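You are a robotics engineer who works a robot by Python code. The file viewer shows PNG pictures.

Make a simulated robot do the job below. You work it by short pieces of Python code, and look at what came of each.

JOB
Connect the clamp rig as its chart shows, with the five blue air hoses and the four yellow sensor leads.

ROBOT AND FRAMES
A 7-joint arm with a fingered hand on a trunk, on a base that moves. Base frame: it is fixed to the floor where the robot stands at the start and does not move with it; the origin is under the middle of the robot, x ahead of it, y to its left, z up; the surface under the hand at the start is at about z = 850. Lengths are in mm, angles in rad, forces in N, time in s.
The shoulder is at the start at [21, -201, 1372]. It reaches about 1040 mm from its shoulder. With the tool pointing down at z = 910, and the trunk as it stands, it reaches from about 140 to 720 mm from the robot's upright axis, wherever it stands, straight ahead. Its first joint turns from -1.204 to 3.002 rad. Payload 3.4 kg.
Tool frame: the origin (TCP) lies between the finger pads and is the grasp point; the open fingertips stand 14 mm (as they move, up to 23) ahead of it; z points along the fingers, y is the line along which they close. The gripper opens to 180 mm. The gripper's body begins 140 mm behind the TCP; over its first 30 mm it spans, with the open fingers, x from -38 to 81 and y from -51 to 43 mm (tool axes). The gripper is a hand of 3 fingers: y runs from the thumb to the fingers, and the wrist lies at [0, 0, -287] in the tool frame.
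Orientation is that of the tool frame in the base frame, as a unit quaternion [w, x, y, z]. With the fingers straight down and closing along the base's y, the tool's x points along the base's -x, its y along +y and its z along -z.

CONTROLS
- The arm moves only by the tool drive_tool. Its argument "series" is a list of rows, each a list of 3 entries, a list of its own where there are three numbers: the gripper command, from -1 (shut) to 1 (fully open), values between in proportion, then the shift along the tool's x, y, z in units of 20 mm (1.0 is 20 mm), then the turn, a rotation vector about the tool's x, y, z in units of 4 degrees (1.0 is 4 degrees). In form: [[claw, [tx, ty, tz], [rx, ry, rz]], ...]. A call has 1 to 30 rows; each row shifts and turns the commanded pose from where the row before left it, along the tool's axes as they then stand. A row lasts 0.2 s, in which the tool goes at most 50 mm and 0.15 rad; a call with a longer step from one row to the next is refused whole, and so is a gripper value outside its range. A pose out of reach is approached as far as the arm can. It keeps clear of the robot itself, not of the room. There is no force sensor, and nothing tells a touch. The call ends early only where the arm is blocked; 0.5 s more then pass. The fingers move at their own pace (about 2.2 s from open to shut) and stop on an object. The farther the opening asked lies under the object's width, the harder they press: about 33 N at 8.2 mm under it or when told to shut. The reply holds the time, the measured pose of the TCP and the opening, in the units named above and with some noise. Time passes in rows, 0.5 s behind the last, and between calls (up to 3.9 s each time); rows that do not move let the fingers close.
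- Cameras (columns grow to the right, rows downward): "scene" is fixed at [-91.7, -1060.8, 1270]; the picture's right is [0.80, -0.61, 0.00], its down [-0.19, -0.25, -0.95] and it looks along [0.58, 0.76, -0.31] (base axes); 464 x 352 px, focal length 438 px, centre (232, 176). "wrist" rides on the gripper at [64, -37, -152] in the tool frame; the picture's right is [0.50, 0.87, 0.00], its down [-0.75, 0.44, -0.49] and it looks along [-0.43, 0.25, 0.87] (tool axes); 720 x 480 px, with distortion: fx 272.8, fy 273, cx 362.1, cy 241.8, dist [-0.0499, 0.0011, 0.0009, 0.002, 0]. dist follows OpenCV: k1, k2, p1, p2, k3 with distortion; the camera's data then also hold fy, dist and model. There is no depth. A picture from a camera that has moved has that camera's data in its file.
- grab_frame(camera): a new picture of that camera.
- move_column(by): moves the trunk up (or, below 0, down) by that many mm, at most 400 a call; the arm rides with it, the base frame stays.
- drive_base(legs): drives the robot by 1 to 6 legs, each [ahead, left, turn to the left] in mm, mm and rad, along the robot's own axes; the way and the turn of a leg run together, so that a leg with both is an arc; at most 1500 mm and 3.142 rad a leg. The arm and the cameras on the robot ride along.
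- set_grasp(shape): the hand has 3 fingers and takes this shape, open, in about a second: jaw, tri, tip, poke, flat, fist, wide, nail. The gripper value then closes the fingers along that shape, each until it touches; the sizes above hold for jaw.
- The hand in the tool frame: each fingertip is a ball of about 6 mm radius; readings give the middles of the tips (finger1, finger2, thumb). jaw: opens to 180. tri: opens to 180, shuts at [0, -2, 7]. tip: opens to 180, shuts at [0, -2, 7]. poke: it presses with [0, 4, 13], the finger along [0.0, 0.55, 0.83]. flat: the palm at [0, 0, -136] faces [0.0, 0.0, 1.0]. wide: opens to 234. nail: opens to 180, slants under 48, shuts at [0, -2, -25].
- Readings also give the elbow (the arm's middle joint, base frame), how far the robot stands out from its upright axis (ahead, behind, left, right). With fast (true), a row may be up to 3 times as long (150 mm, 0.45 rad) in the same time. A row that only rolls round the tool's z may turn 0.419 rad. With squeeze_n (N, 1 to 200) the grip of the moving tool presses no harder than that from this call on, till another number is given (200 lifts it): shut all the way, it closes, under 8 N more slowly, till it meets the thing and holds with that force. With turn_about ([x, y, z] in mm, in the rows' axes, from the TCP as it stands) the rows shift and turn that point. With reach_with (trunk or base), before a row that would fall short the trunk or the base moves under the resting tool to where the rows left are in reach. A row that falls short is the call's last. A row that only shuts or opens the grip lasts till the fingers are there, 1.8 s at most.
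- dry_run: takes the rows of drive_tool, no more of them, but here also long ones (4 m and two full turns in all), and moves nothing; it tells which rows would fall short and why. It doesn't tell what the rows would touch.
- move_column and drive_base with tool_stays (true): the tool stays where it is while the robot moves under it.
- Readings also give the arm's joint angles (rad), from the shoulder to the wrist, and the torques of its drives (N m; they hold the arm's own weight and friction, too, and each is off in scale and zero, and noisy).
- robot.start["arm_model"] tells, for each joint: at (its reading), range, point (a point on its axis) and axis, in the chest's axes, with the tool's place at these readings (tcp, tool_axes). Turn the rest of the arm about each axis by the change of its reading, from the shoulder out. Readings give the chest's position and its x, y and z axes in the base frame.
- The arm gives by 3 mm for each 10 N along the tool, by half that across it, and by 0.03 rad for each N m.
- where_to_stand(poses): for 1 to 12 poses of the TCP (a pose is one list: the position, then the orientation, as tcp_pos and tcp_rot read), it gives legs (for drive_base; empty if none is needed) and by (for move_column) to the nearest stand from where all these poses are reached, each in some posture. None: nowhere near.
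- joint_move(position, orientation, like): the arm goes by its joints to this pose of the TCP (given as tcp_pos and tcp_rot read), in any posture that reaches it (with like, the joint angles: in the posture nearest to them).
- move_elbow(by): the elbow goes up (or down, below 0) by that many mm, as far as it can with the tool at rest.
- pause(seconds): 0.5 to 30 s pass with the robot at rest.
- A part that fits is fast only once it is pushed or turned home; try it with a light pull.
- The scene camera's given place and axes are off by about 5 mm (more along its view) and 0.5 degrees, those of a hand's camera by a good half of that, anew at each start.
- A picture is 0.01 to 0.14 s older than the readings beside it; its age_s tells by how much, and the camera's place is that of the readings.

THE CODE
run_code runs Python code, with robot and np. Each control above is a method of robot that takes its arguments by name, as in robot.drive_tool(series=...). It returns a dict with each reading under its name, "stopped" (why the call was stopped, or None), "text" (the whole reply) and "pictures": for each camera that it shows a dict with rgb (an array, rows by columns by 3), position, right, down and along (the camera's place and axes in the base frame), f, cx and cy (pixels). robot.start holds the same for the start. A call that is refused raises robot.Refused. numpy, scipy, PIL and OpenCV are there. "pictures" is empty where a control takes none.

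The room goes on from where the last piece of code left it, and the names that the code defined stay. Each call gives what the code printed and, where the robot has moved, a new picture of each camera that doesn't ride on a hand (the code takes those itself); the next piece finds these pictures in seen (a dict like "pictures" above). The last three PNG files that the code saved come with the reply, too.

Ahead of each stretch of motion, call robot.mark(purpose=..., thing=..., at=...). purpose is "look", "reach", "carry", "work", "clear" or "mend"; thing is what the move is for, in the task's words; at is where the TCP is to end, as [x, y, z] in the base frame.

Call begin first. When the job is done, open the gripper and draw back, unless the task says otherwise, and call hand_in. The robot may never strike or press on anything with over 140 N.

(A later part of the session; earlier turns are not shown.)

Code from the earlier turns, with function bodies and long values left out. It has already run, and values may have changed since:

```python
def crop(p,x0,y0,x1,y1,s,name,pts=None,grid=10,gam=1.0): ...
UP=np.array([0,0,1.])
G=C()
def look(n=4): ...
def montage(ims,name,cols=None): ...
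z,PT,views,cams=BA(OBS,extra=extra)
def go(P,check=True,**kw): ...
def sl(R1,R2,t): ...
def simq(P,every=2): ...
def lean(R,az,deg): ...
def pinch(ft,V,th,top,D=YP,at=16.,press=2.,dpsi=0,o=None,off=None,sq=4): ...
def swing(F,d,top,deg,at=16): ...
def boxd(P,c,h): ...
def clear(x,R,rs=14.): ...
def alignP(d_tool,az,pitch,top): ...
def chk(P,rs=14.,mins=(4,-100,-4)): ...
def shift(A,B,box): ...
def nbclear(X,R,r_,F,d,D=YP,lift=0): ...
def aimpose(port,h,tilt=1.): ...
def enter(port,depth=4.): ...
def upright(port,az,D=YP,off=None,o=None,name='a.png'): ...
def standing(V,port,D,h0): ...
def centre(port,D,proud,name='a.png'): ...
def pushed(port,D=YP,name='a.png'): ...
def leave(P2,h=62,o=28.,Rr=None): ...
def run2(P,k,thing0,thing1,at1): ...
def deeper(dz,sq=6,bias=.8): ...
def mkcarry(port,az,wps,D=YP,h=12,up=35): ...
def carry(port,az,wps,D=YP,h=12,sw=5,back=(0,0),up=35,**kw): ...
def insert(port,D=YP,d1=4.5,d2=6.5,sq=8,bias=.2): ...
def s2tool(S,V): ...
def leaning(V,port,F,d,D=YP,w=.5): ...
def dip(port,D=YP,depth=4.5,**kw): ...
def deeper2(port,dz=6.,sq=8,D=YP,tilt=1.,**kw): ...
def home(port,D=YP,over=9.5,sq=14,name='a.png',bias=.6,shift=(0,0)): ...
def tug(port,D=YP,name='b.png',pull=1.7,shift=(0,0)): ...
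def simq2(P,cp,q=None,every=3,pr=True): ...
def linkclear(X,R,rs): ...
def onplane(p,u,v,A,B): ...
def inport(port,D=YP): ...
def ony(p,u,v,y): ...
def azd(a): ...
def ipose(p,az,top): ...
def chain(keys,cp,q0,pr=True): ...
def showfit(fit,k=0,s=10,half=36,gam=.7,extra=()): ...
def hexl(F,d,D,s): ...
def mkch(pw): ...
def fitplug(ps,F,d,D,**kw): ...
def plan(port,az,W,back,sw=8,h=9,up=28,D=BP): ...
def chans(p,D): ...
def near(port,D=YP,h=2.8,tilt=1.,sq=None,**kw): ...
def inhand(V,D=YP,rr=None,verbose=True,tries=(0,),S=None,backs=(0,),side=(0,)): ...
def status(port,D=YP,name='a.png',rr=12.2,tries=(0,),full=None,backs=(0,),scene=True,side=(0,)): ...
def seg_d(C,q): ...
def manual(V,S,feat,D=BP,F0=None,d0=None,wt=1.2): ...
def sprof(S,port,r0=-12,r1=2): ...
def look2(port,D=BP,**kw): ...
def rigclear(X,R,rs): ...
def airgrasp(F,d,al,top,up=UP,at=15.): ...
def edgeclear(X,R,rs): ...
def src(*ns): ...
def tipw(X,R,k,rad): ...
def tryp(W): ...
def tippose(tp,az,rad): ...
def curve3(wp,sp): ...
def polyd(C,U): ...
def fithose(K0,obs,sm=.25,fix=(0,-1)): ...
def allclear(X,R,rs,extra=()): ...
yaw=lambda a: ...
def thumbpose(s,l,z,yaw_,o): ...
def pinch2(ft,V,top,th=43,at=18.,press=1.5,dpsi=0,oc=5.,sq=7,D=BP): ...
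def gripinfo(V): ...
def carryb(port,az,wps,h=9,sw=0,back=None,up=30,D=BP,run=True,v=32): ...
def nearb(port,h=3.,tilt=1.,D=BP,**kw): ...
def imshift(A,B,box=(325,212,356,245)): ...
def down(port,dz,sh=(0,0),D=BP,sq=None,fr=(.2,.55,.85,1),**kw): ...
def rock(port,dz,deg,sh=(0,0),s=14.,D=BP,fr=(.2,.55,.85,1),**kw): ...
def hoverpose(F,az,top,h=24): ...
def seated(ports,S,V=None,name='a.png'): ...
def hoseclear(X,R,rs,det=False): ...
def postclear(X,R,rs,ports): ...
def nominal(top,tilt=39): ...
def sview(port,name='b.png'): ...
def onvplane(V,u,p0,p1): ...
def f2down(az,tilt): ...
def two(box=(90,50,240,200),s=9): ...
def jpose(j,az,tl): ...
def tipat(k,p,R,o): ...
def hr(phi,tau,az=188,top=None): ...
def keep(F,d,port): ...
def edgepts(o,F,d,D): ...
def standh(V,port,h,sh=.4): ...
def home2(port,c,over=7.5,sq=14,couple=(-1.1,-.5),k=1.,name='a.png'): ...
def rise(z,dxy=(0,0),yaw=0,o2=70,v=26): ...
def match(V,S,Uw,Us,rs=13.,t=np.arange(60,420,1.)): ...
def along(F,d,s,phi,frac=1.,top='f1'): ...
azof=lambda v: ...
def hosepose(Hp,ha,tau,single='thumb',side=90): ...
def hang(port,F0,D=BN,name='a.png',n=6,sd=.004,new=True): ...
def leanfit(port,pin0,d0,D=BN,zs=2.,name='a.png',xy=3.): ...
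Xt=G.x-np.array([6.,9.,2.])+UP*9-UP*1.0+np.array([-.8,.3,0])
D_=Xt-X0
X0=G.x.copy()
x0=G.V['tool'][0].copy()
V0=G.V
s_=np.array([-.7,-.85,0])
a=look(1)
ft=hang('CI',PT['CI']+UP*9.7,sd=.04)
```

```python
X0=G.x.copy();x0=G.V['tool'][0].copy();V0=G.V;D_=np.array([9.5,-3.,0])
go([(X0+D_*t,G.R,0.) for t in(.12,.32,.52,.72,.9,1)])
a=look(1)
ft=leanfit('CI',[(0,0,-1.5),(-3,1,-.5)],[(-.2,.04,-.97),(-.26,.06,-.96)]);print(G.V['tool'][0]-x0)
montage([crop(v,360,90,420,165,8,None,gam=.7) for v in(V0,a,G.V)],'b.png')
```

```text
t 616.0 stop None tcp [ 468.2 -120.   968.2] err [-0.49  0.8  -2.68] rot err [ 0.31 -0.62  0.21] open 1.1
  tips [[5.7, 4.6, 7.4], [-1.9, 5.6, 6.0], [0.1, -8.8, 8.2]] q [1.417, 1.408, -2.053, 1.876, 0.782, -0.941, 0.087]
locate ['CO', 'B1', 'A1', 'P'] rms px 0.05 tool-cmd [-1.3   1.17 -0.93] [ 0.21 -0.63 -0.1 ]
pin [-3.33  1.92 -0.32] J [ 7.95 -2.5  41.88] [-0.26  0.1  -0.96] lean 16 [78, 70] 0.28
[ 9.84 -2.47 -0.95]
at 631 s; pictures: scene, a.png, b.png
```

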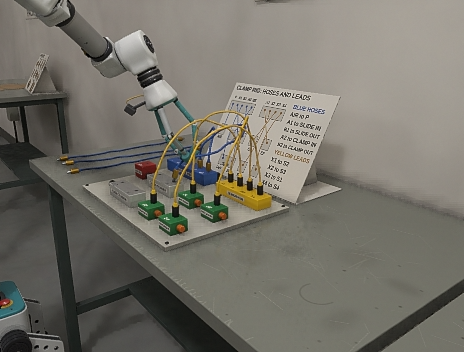

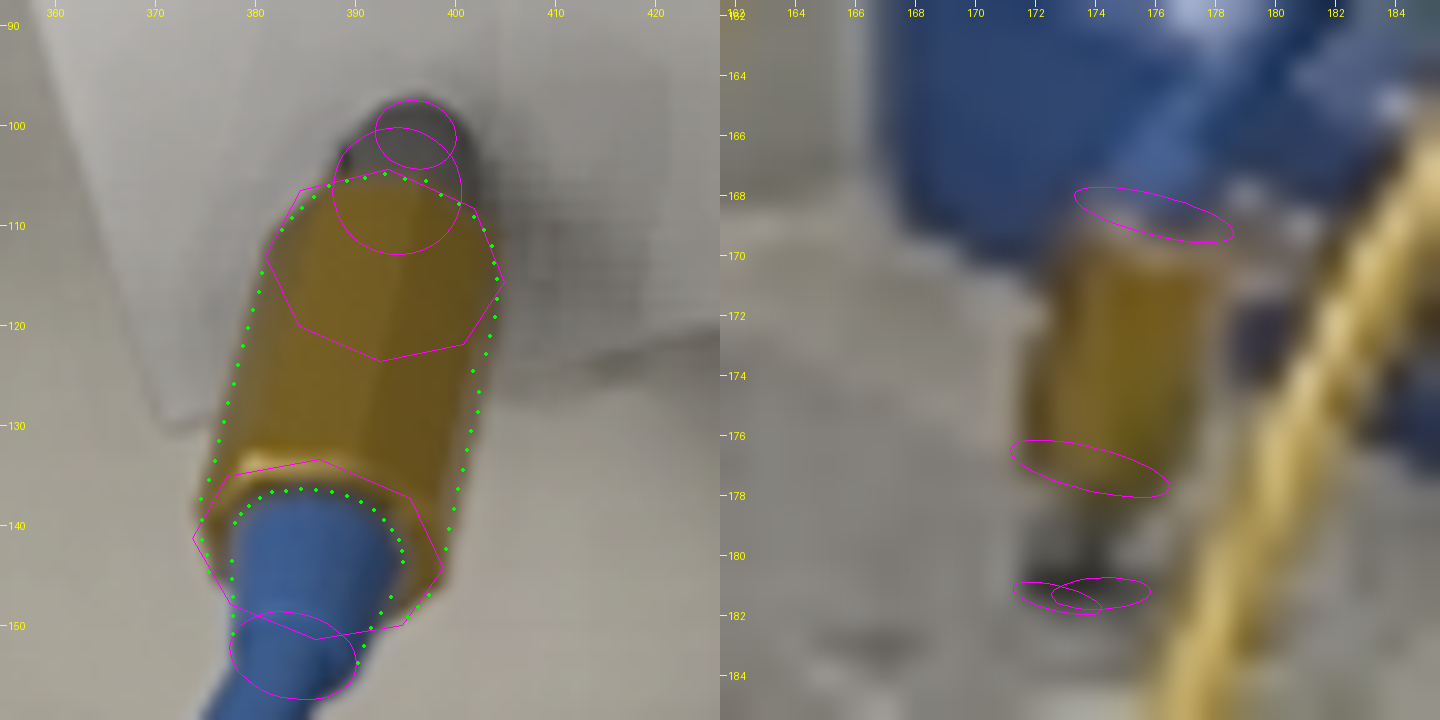

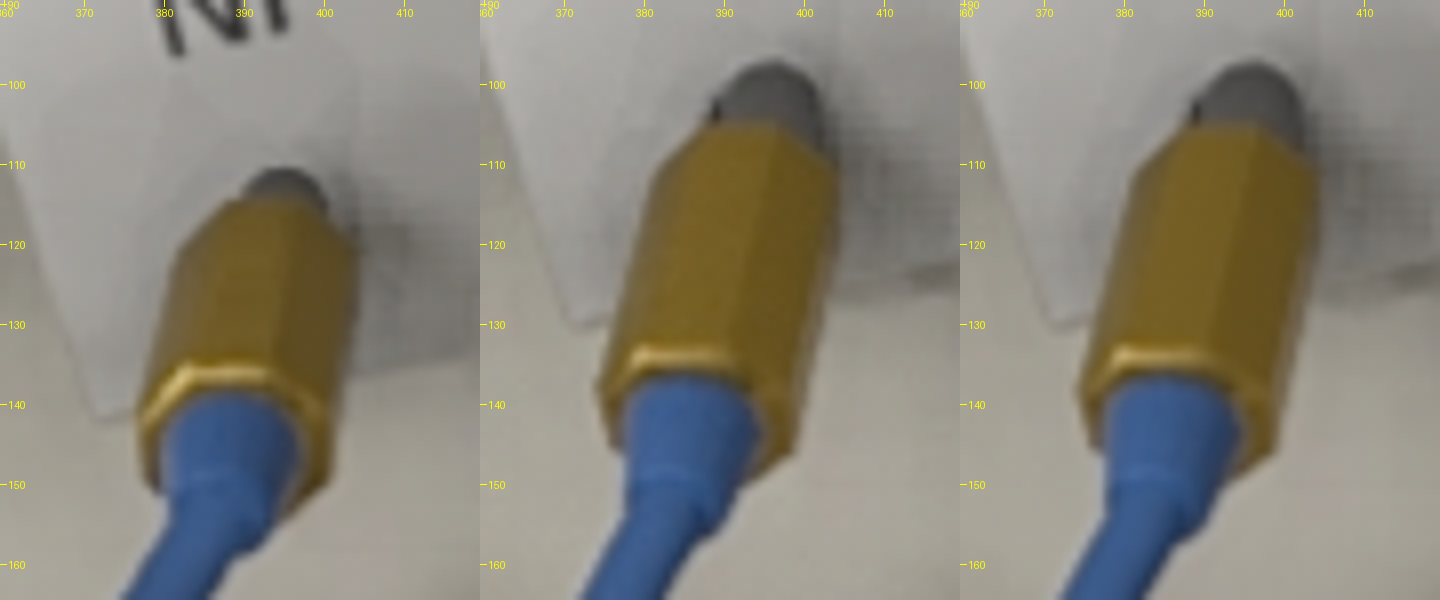

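```python
X0=G.x.copy();x0=G.V['tool'][0].copy();V0=G.V;D_=np.array([2.,-1.3,1.0])
go([(X0+D_*t,G.R,0.) for t in(.25,.5,.75,1)])
a=look(1)
ft=leanfit('CI',[(0,0,-1.5),(-3,1,-.5)],[(-.22,.08,-.97),(-.3,.1,-.95)]);print(G.V['tool'][0]-x0)
montage([crop(v,360,90,420,165,8,None,gam=.7) for v in(V0,a,G.V)],'b.png')
```

```text
t 631.9 stop None tcp [ 469.6 -121.4  971. ] err [-1.09  0.7  -0.88] rot err [ 0.25 -0.47  0.18] open 1.1
  tips [[5.7, 4.6, 7.4], [-1.9, 5.6, 6.0], [0.1, -8.8, 8.2]] q [1.419, 1.41, -2.051, 1.874, 0.787, -0.942, 0.082]
locate ['CO', 'B1', 'A1', 'P'] rms px 0.05 tool-cmd [-1.62  1.6  -0.57] [ 0.22 -0.63 -0.11]
pin [ 1.4  -0.85  0.1 ] J [10.42 -2.56 43.03] [-0.21  0.04 -0.98] lean 12 [78, 71] 0.31
[ 1.68 -0.87  1.37]
at 632 s; pictures: scene, a.png, b.png
```

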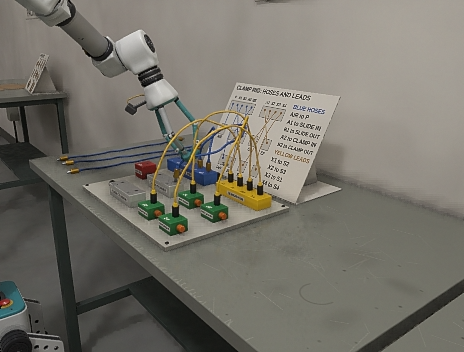

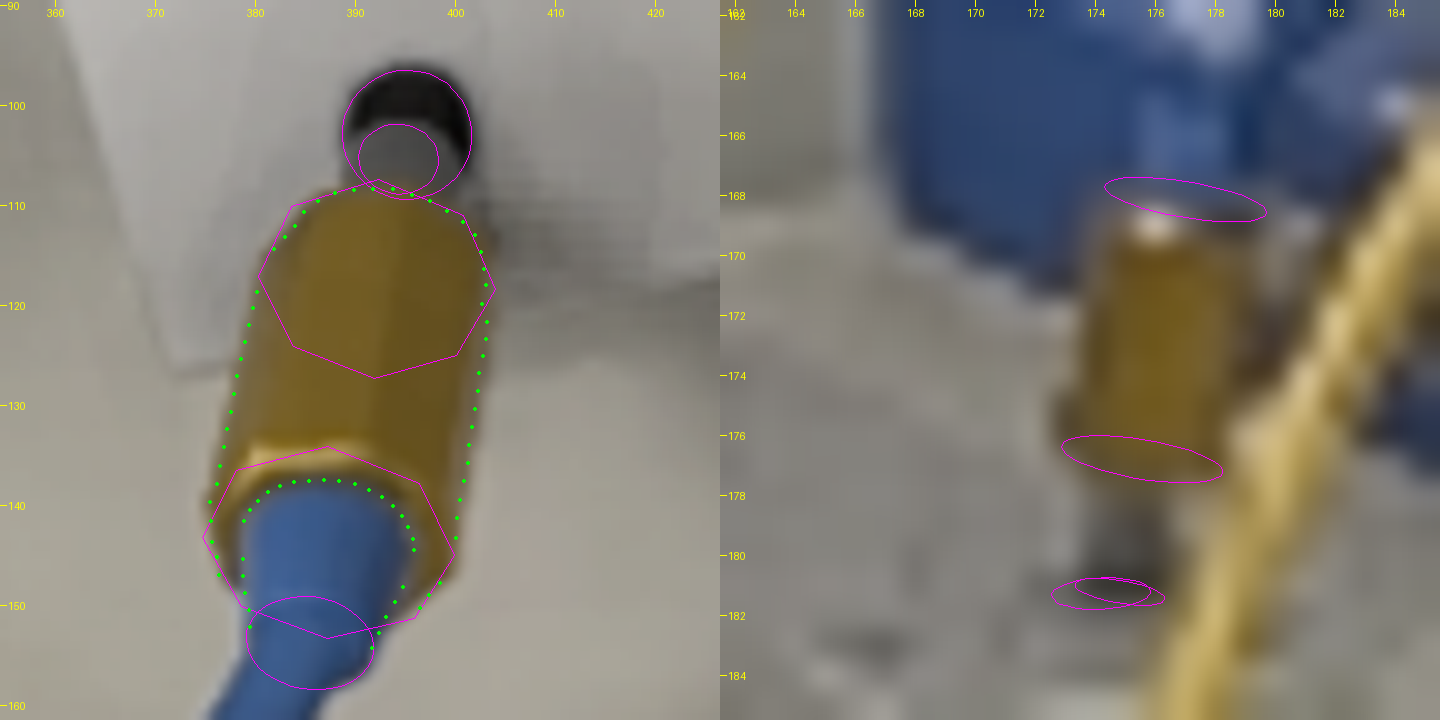

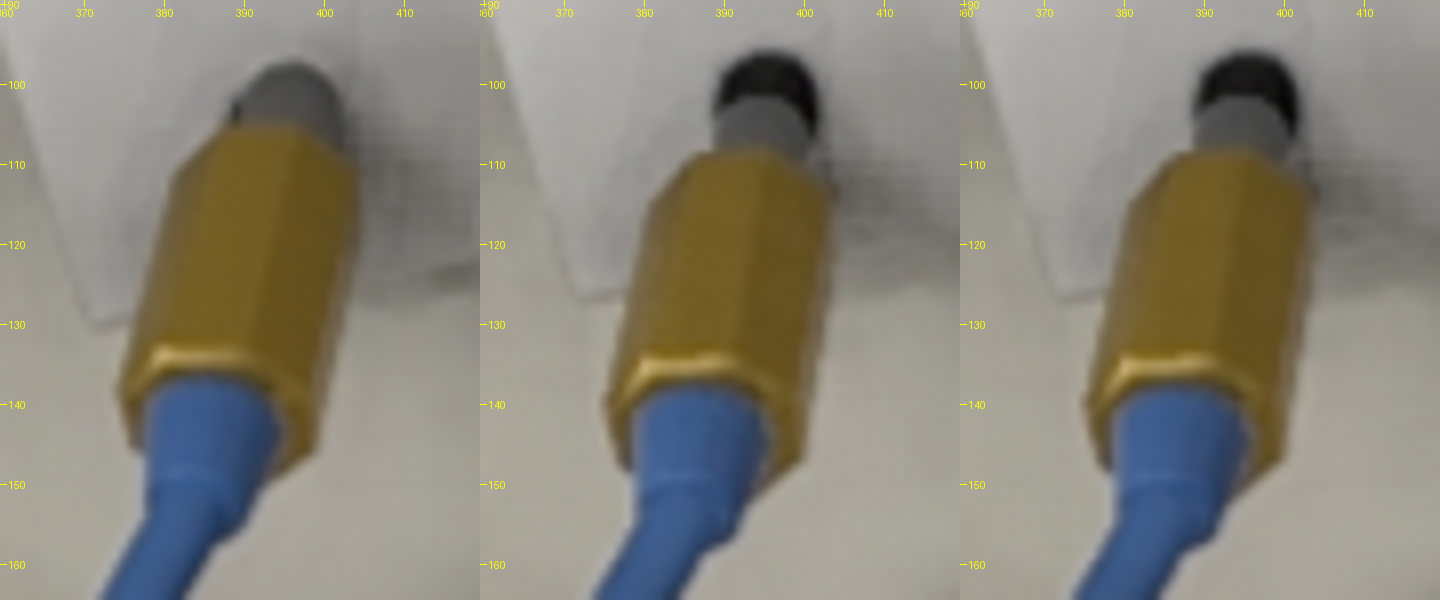

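```python
X0=G.x.copy();x0=G.V['tool'][0].copy();V0=G.V
go([(X0+np.array(a),G.R,0.) for a in[(-1.2,.2,-.4),(-3,.6,-.9),(-4.8,1,-1.5),(-6.2,1.2,-2.3),(-7.2,1.3,-3.2),(-7.8,1.3,-4.0)]])
a=look(1)
ft=leanfit('CI',[(0,0,-3.5),(0,0,-1),(-3,1,-.5)],[(-.06,.02,-1),(-.06,.02,-1),(-.13,.05,-1)]);print(G.V['tool'][0]-x0)
montage([crop(v,360,90,420,165,8,None,gam=.7) for v in(V0,a,G.V)],'b.png')
```

```text
t 633.8 stop None tcp [ 461.4 -119.4  966.5] err [-1.49  1.4  -1.38] rot err [ 0.27 -0.5   0.03] open 1.1
  tips [[5.7, 4.6, 7.4], [-1.9, 5.6, 6.0], [0.1, -8.8, 8.2]] q [1.407, 1.421, -2.053, 1.89, 0.768, -0.939, 0.096]
locate ['CO', 'B1', 'A1', 'P'] rms px 0.08 tool-cmd [-1.87  1.37 -0.25] [ 0.22 -0.63 -0.13]
pin [-3.5  -1.62 -0.32] J [ 3.33  3.16 42.78] [-0.16 -0.11 -0.98] lean 11 [78, 73] 0.3
[-8.05  1.07 -3.68]
at 634 s; pictures: scene, a.png, b.png
```

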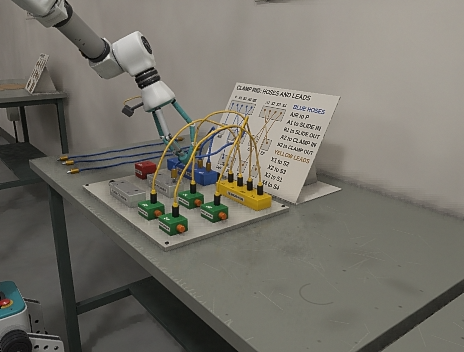

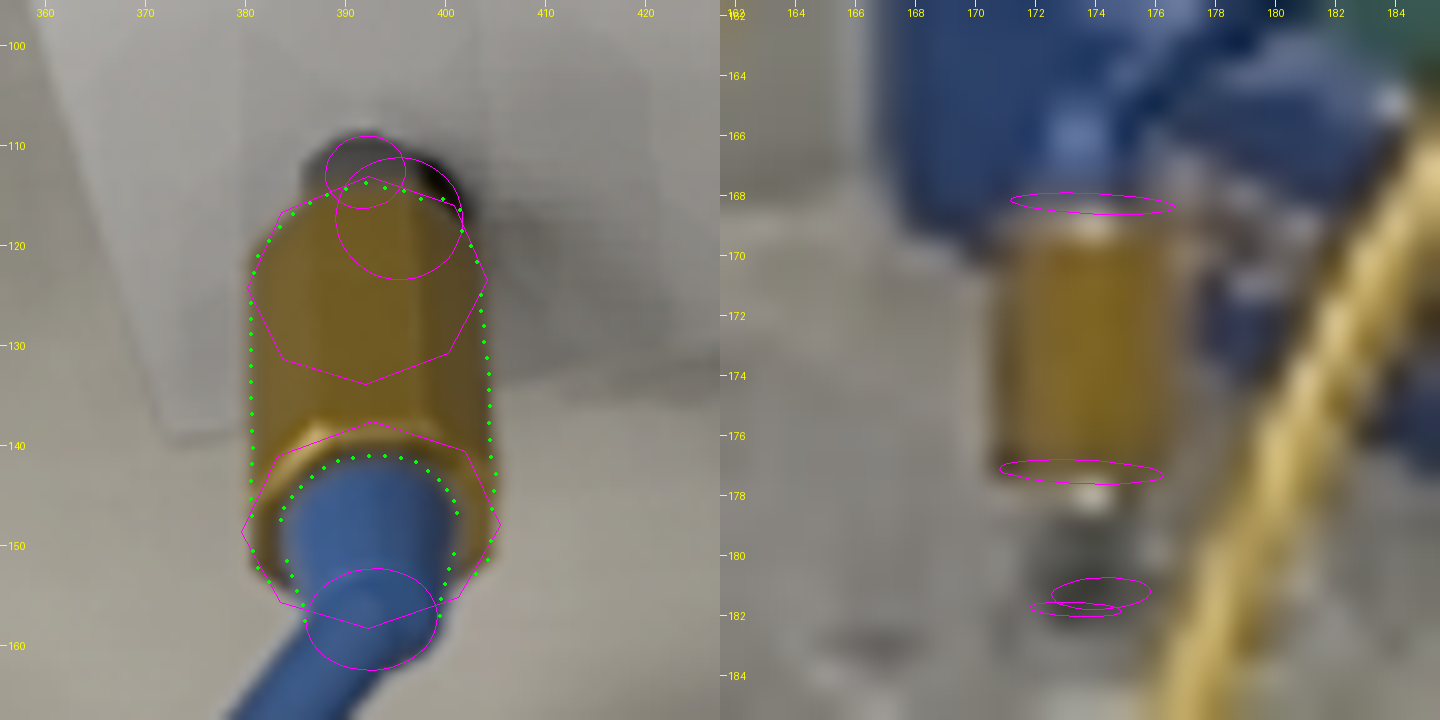

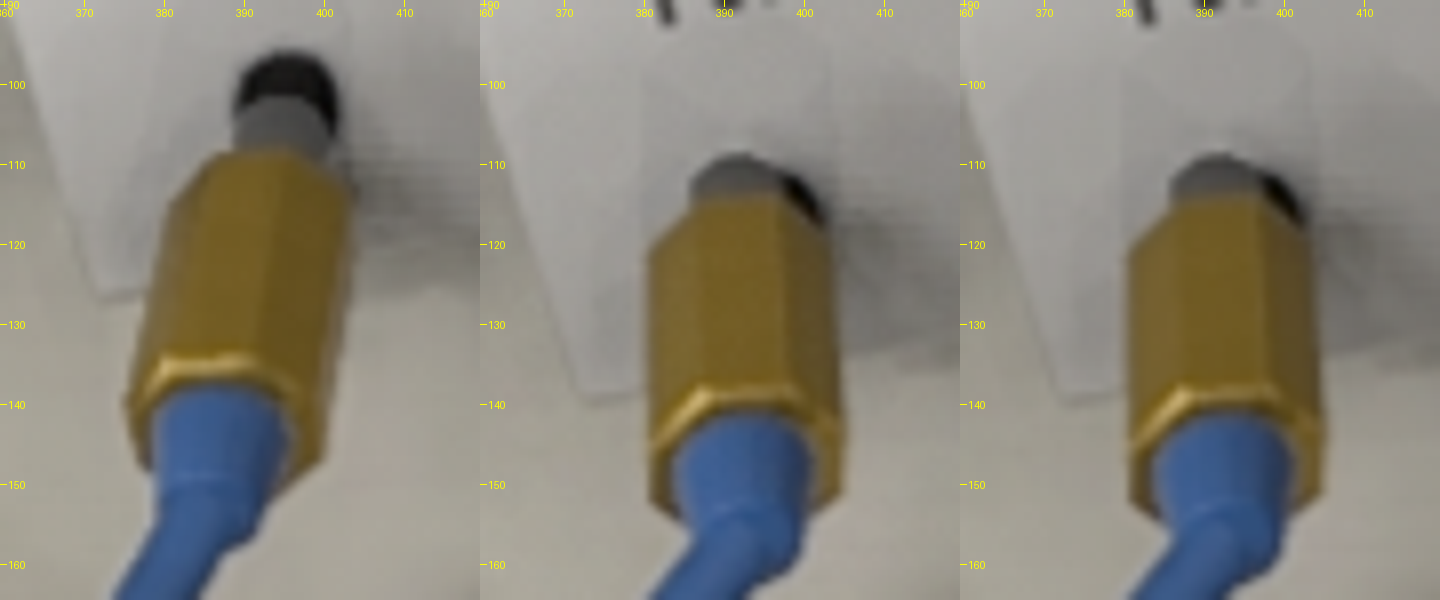

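```python
X0=G.x.copy();x0=G.V['tool'][0].copy();D_=np.array([-2.33,2.7,6.2])
go([(X0+D_*[a,a,b],G.R,0.) for a,b in((.2,.2),(.5,.45),(.8,.65),(1,.8),(1,.92),(1,1))])
fr=[]
for t in(4,.55,.62,.7):
    robot.pause(seconds=t);fr.append(look(1))
ft=hang('CI',PT['CI']+UP*13,sd=.01);print(G.V['tool'][0]-x0)
montage([crop(v,375,103,410,138,10,None,gam=.7) for v in fr],'b.png',4)
```

```text
t 635.1 stop None tcp [ 460.4 -117.   972. ] err [-0.16  1.1  -2.08] rot err [ 0.31 -0.62  0.21] open 1.1
  tips [[5.7, 4.6, 7.4], [-1.9, 5.6, 6.0], [0.1, -8.8, 8.2]] q [1.412, 1.429, -2.046, 1.909, 0.768, -0.955, 0.096]
locate ['CO', 'B1', 'A1', 'P'] rms px 0.07 tool-cmd [-1.36  1.84 -1.5 ] [ 0.3  -0.63 -0.12]
pin-port [0.49 0.65 0.05] d [-0.   -0.01 -1.  ] [0.13 0.1  0.19 0.01 0.  ] [78, 71] 0.36
[-1.82  3.17  4.95]
at 641 s; pictures: scene, a.png, b.png
```

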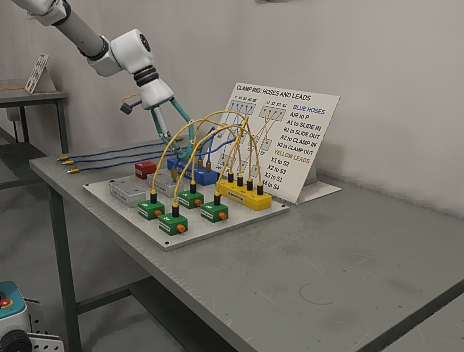

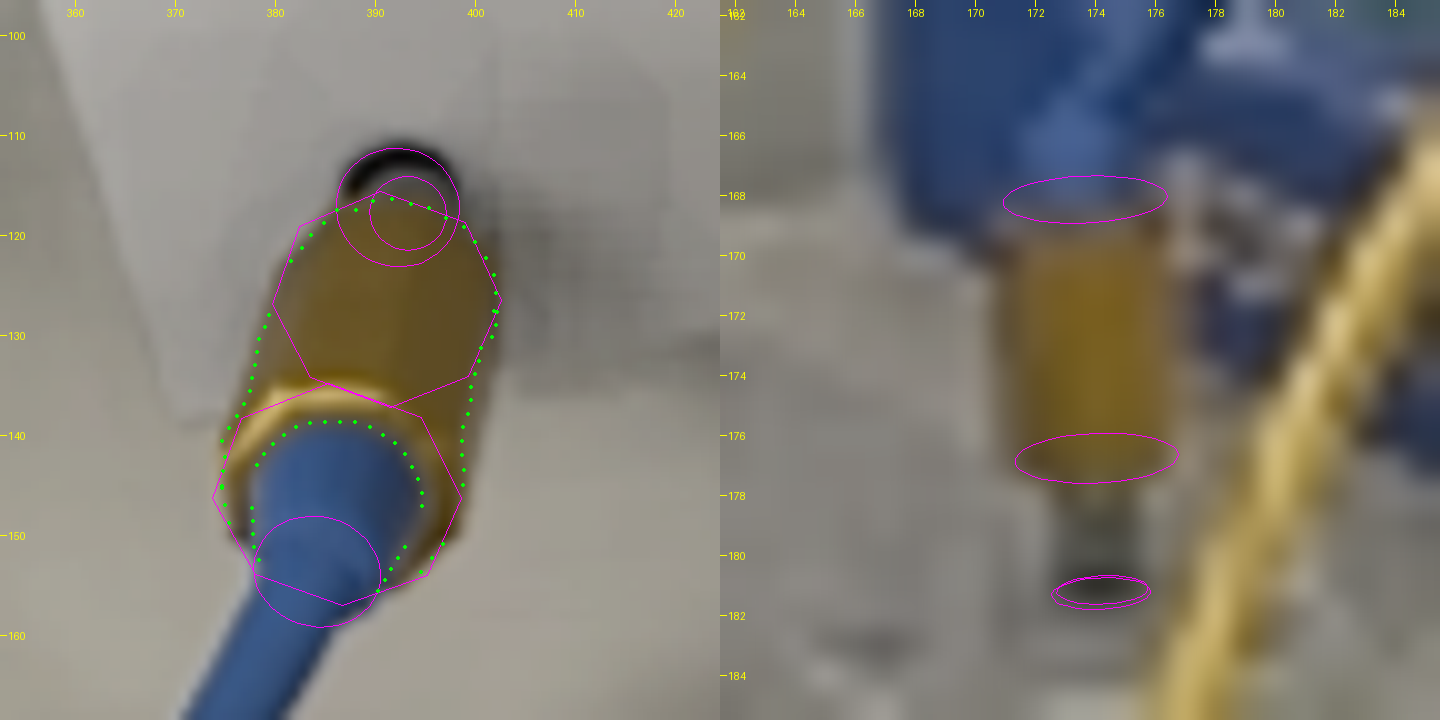

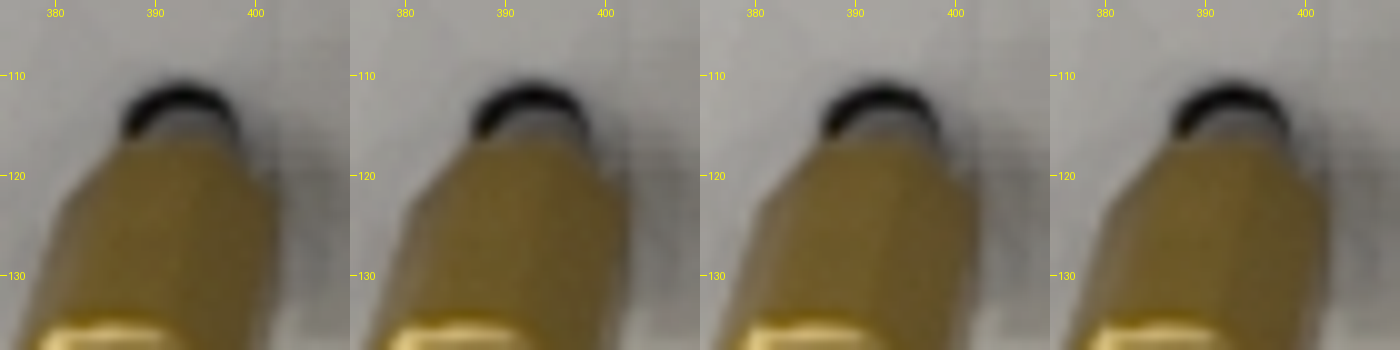

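```python
X0=G.x.copy();x0=G.V['tool'][0].copy();V0=G.V
go([(X0+np.array(a),G.R,0.) for a in[(-.1,0,-.5),(-.2,-.05,-1.1),(-.3,-.1,-1.7),(-.35,-.1,-2.3),(-.35,-.1,-2.9),(-.35,-.1,-3.5)]])
a=look(1)
ft=hang('CI',PT['CI']+UP*10,sd=.04);print(G.V['tool'][0]-x0)
montage([crop(v,375,103,410,138,12,None,gam=.7) for v in(V0,a,G.V)],'b.png')
```

```text
t 642.5 stop None tcp [ 458.4 -118.   969.3] err [-1.81  0.2  -1.28] rot err [ 0.25 -0.47  0.18] open 1.1
  tips [[5.7, 4.6, 7.4], [-1.9, 5.6, 6.0], [0.1, -8.8, 8.2]] q [1.407, 1.428, -2.047, 1.906, 0.764, -0.949, 0.099]
locate ['CO', 'B1', 'A1', 'P'] rms px 0.07 tool-cmd [-2.06  1.69  0.17] [ 0.18 -0.64 -0.12]
pin-port [-3.81  0.62  0.04] d [-0.07 -0.05 -1.  ] [0.14 0.09 0.19 0.01 0.  ] [78, 71] 0.31
[-1.04 -0.24 -1.83]
at 643 s; pictures: scene, a.png, b.png
```

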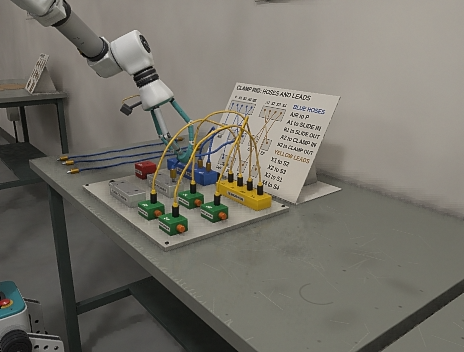

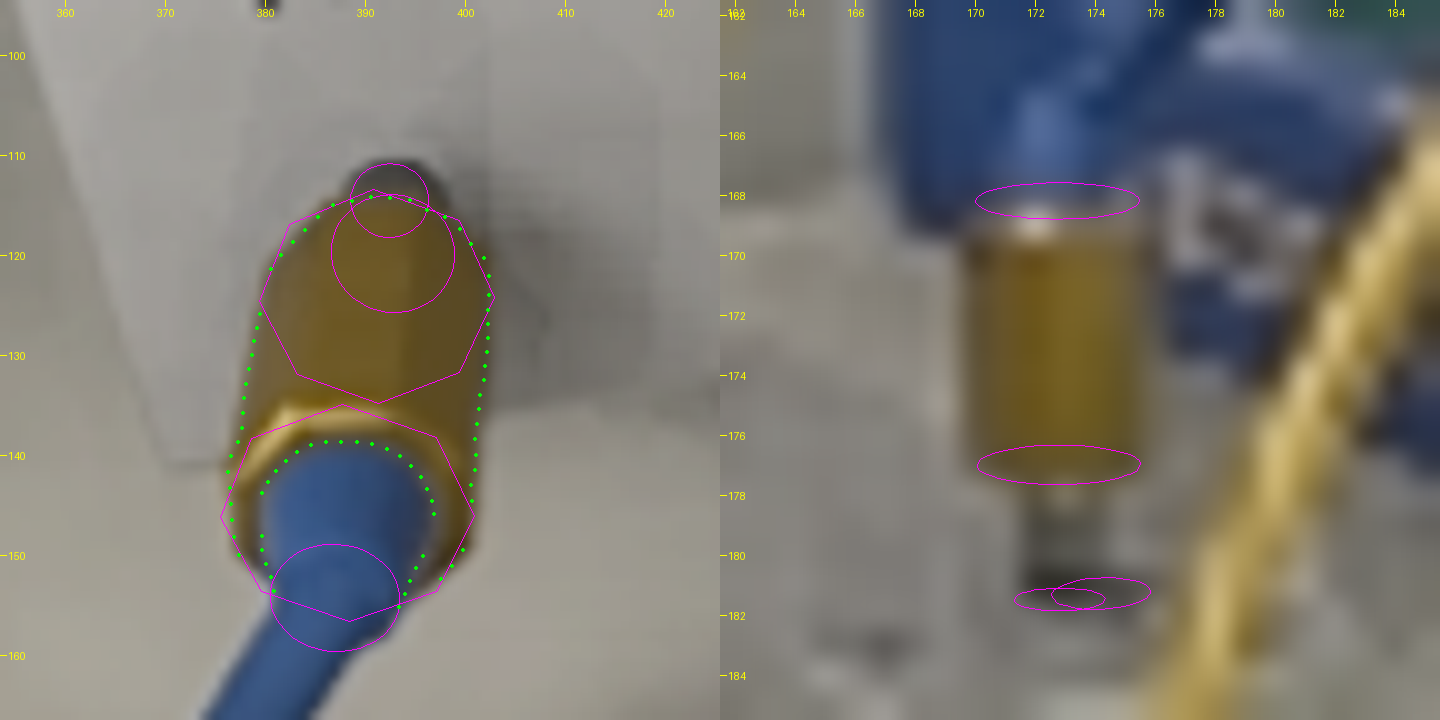

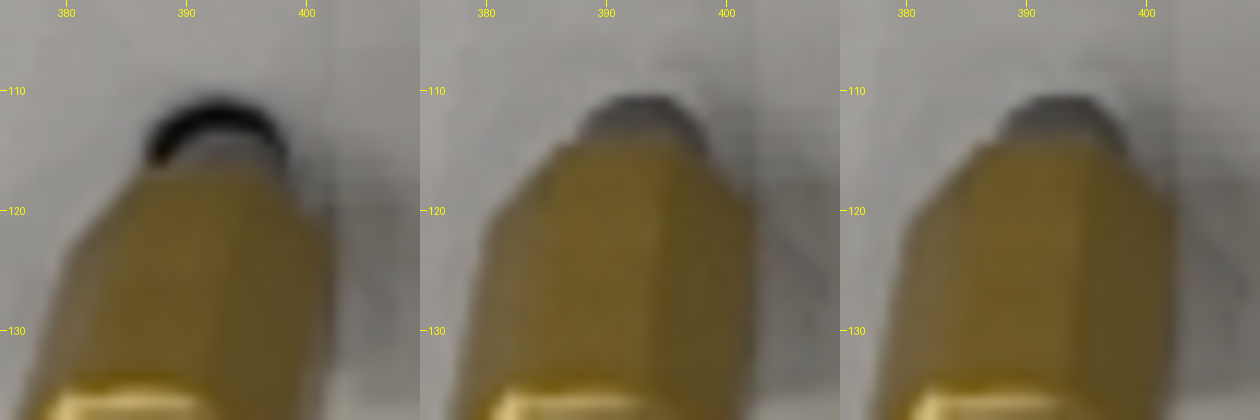

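```python
X0=G.x.copy();x0=G.V['tool'][0].copy();V0=G.V;D_=np.array([13.5,-3.,0])
go([(X0+D_*t,G.R,0.) for t in(.1,.27,.44,.6,.74,.85,.94,1)])
a=look(1)
ft=leanfit('CI',[(0,0,-1.5),(-3,1,-.5)],[(-.29,.04,-.95),(-.37,.06,-.93)]);print(G.V['tool'][0]-x0)
montage([crop(v,370,85,420,150,9,None,gam=.7) for v in(V0,a,G.V)],'b.png')
```

```text
t 644.5 stop None tcp [ 473.1 -120.3  970.4] err [-0.61  0.9  -0.18] rot err [ 0.25 -0.47  0.18] open 1.1
  tips [[5.7, 4.6, 7.4], [-1.9, 5.6, 6.0], [0.1, -8.8, 8.2]] q [1.408, 1.401, -2.037, 1.866, 0.792, -0.944, 0.079]
locate ['CO', 'B1', 'A1', 'P'] rms px 0.09 tool-cmd [-2.01  1.33  0.54] [ 0.2  -0.62 -0.12]
pin [ 2.   -0.71  0.59] J [12.8  -1.9  43.12] [-0.25  0.03 -0.97] lean 14 [78, 73] 0.3
[13.54 -3.36  0.37]
at 644 s; pictures: scene, a.png, b.png
```

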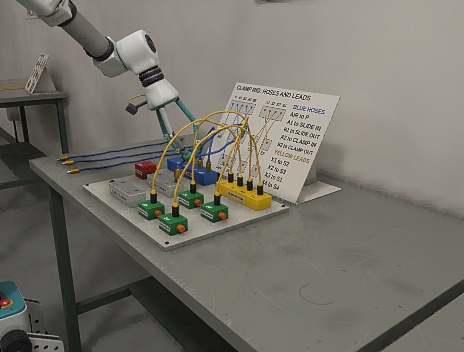

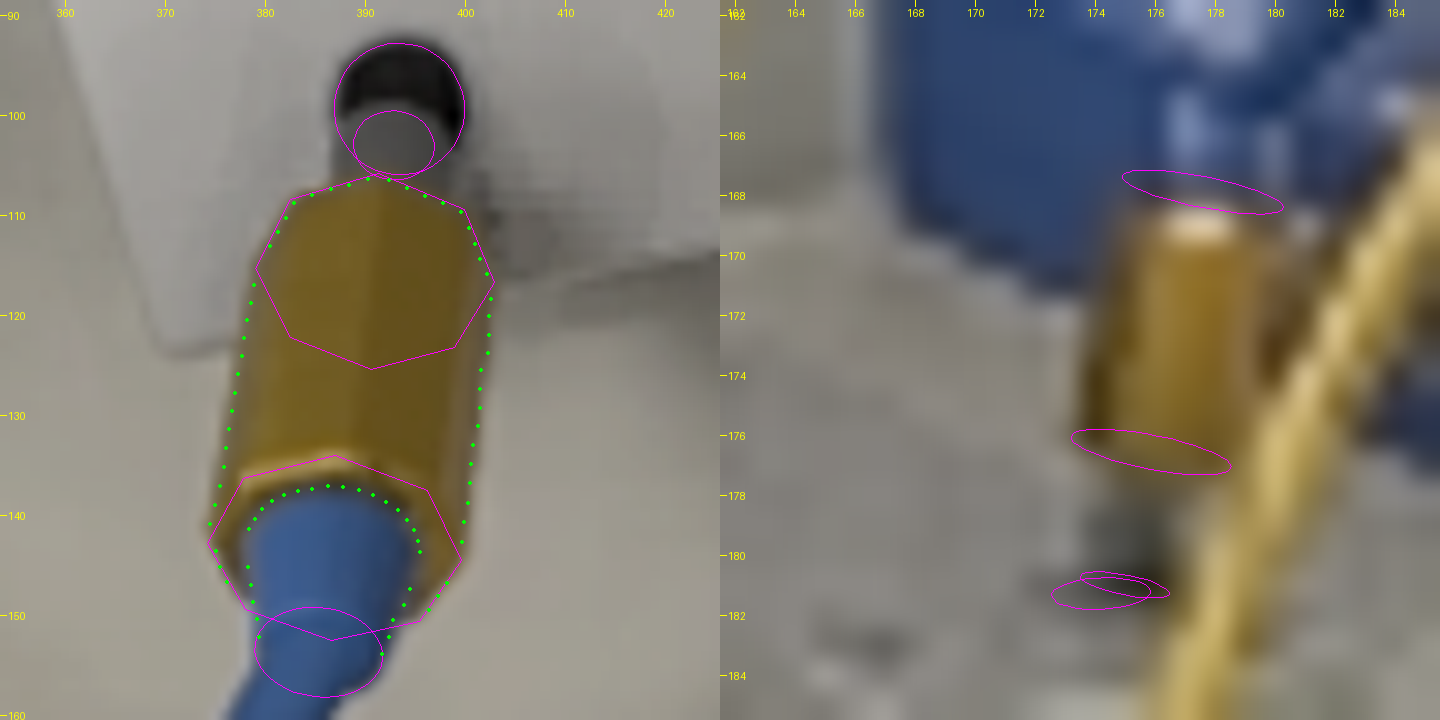

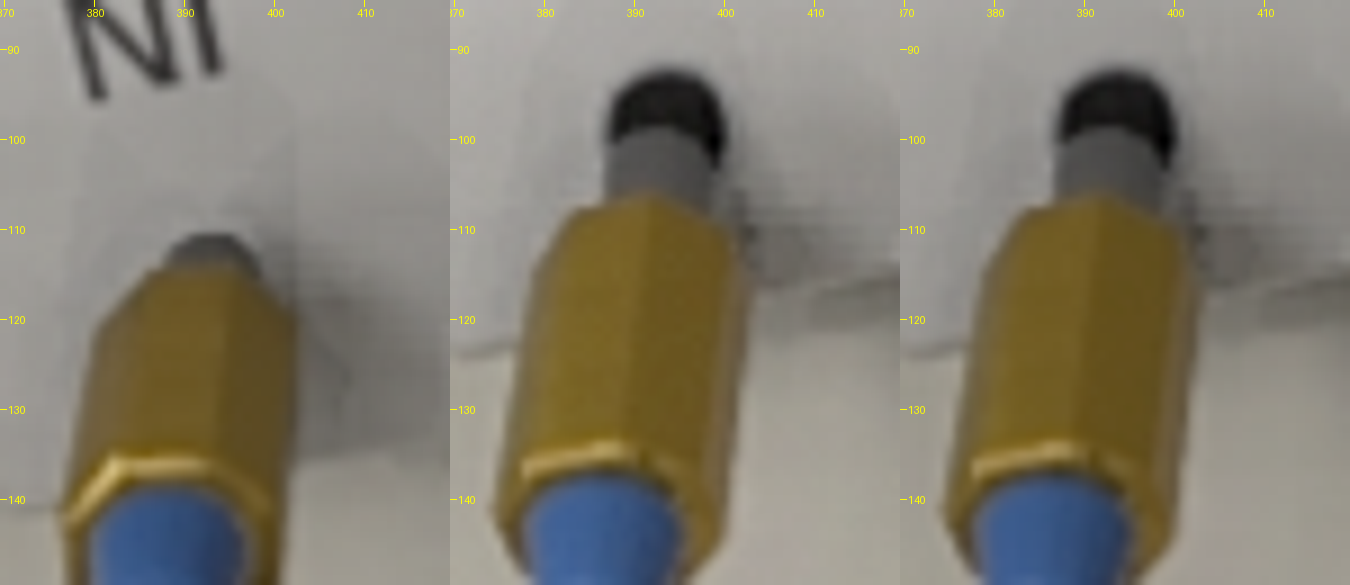

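```python
X0=G.x.copy();x0=G.V['tool'][0].copy();V0=G.V;D_=np.array([1.,-1.6,-3.6])
go([(X0+D_*t,G.R,0.) for t in(.15,.35,.55,.75,.9,1)])
a=look(1)
ft=leanfit('CI',[(0,0,-3),(1.5,-.5,0),(-3,1,-.5)],[(-.31,.06,-.95),(-.28,.04,-.95),(-.37,.06,-.93)]);print(G.V['tool'][0]-x0)
montage([crop(v,370,85,420,150,9,None,gam=.7) for v in(V0,a,G.V)],'b.png')
```

```text
t 645.7 stop None tcp [ 472.6 -122.9  966.5] err [-2.11 -0.1  -0.48] rot err [ 0.31 -0.62  0.21] open 1.1
  tips [[5.7, 4.6, 7.4], [-1.9, 5.6, 6.0], [0.1, -8.8, 8.2]] q [1.401, 1.396, -2.037, 1.855, 0.791, -0.934, 0.08]
locate ['CO', 'B1', 'A1', 'P'] rms px 0.06 tool-cmd [-2.08  1.4   0.78] [ 0.21 -0.59 -0.11]
pin [ 0.42  0.36 -1.9 ] J [14.28 -2.76 39.64] [-0.32  0.07 -0.95] lean 19 [78, 69] 0.39
[ 0.93 -1.53 -3.36]
at 646 s; pictures: scene, a.png, b.png
```

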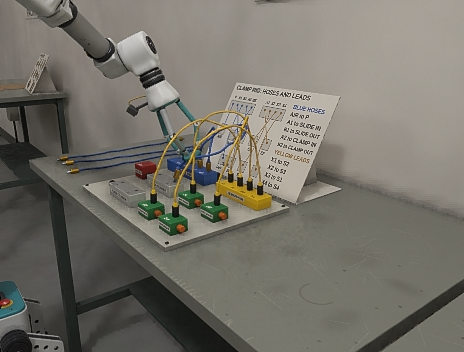

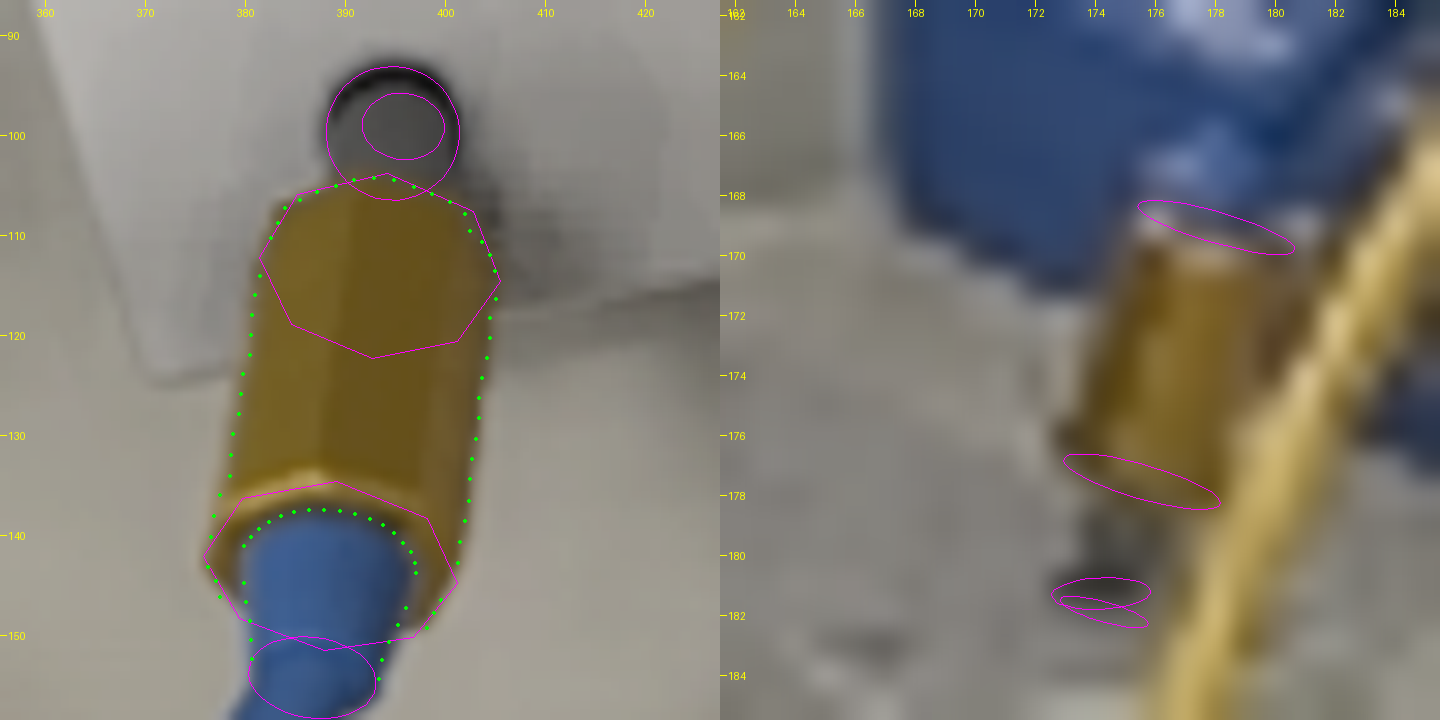

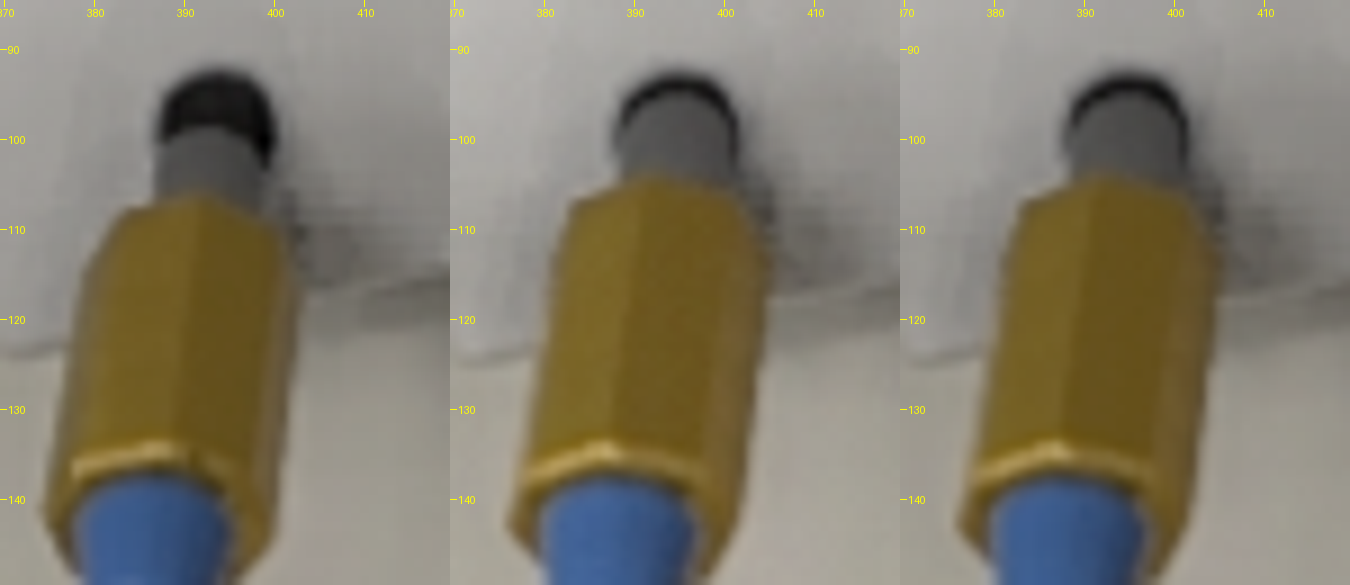

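```python
X0=G.x.copy();x0=G.V['tool'][0].copy();V0=G.V
go([(X0+np.array(a),G.R,0.) for a in[(-.5,0,-.7),(-2,.1,-1.3),(-4.2,.3,-1.7),(-6.5,.5,-2.1),(-8.8,.7,-2.4),(-10.8,.9,-2.8),(-12,1,-3.2)]])
a=look(1)
ft=leanfit('CI',[(0,0,-5),(0,0,-2.5)],[(-.05,0,-1),(-.05,0,-1)],xy=.5);print(G.V['tool'][0]-x0)
montage([crop(v,370,90,420,160,9,None,gam=.7) for v in(V0,a,G.V)],'b.png')
```

```text
t 647.5 stop None tcp [ 462.3 -121.8  963. ] err [-0.41 -0.   -0.78] rot err [ 0.31 -0.62  0.21] open 1.1
  tips [[5.7, 4.6, 7.4], [-1.9, 5.6, 6.0], [0.1, -8.8, 8.2]] q [1.388, 1.417, -2.039, 1.881, 0.764, -0.932, 0.098]
locate ['CO', 'B1', 'A1', 'P'] rms px 0.08 tool-cmd [-1.19  1.44  0.91] [ 0.21 -0.64 -0.12]
pin [-0.01  0.45 -1.54] J [ 4.82  4.62 41.89] [-0.11 -0.1  -0.99] lean 8 [78, 72] 0.23
[-11.11   1.04  -3.07]
at 648 s; pictures: scene, a.png, b.png
```

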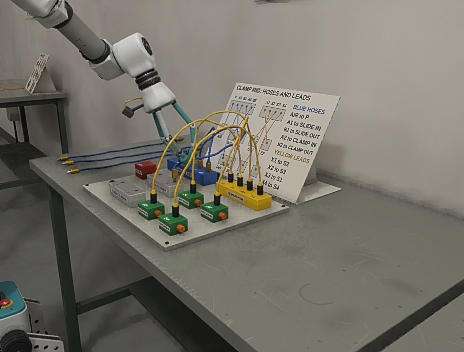

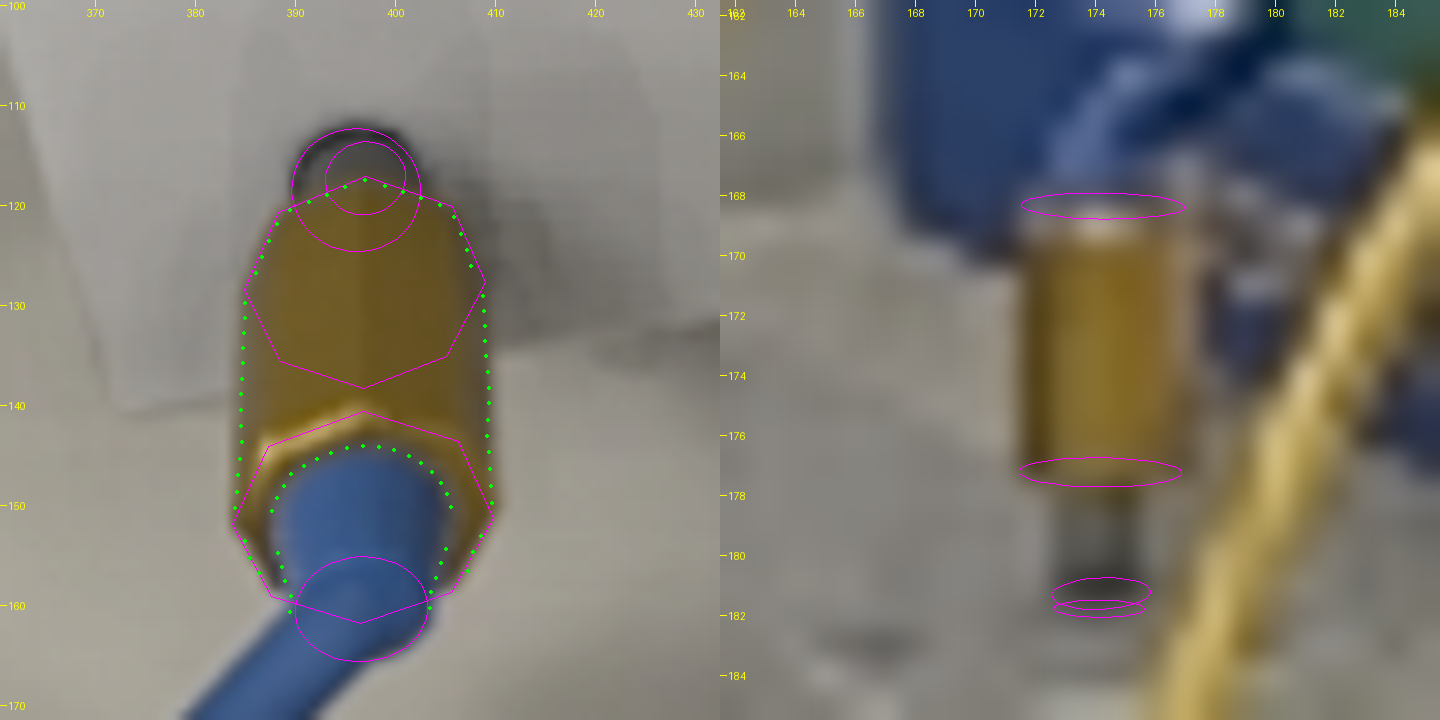

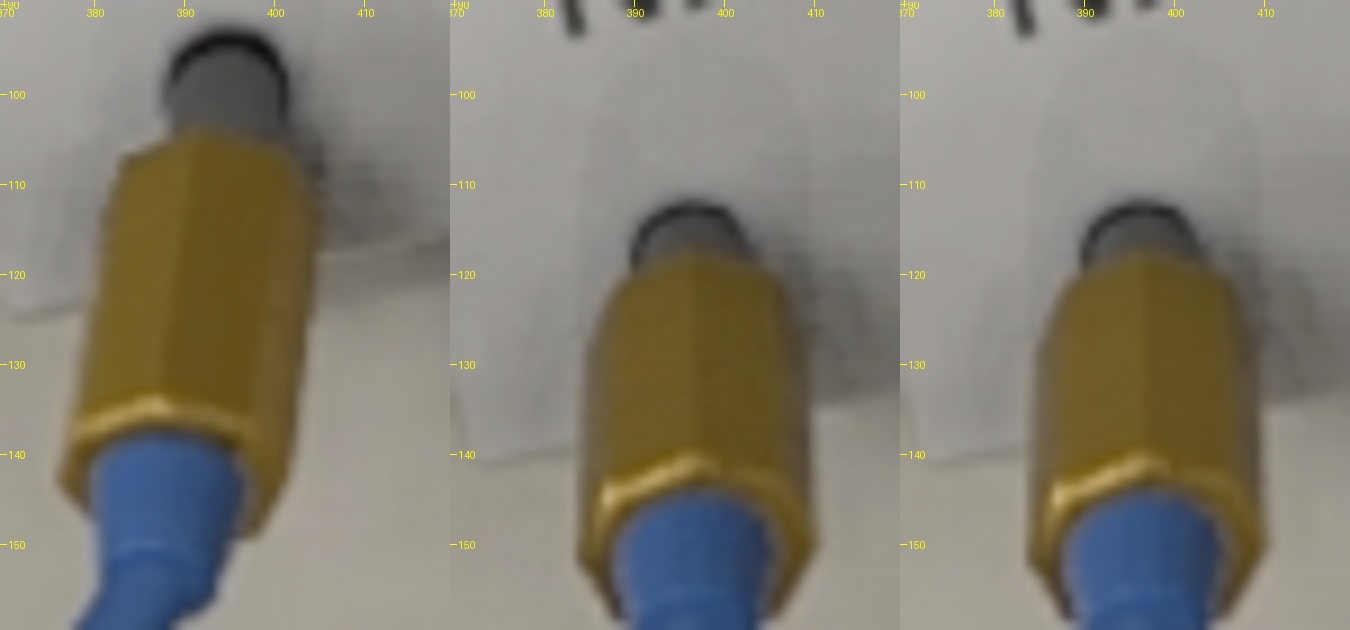

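```python
X0=G.x.copy();x0=G.V['tool'][0].copy();V0=G.V;D_=np.array([-4.8,-4.3,0])
go([(X0+D_*t,G.R,0.) for t in(.15,.4,.65,.87,1)])
a=look(1)
ft=leanfit('CI',[(0,0,-5),(0,0,-2)],[(0,0,-1),(0,0,-1)],xy=.5);print(G.V['tool'][0]-x0)
montage([crop(v,370,100,420,170,9,None,gam=.7) for v in(V0,a,G.V)],'b.png')
```

```text
t 648.8 stop None tcp [ 457.4 -126.   962.7] err [-0.51  0.1  -1.08] rot err [ 0.25 -0.47  0.18] open 1.1
  tips [[5.7, 4.6, 7.4], [-1.9, 5.6, 6.0], [0.1, -8.8, 8.2]] q [1.382, 1.429, -2.039, 1.883, 0.761, -0.923, 0.093]
locate ['CO', 'B1', 'A1', 'P'] rms px 0.09 tool-cmd [-1.13  1.19 -0.38] [ 0.25 -0.57 -0.11]
pin [-0.2   0.58 -1.09] J [-0.38  1.24 42.8 ] [ 0.   -0.02 -1.  ] lean 1 [78, 70] 0.29
[-4.75 -4.55 -1.29]
at 649 s; pictures: scene, a.png, b.png
```

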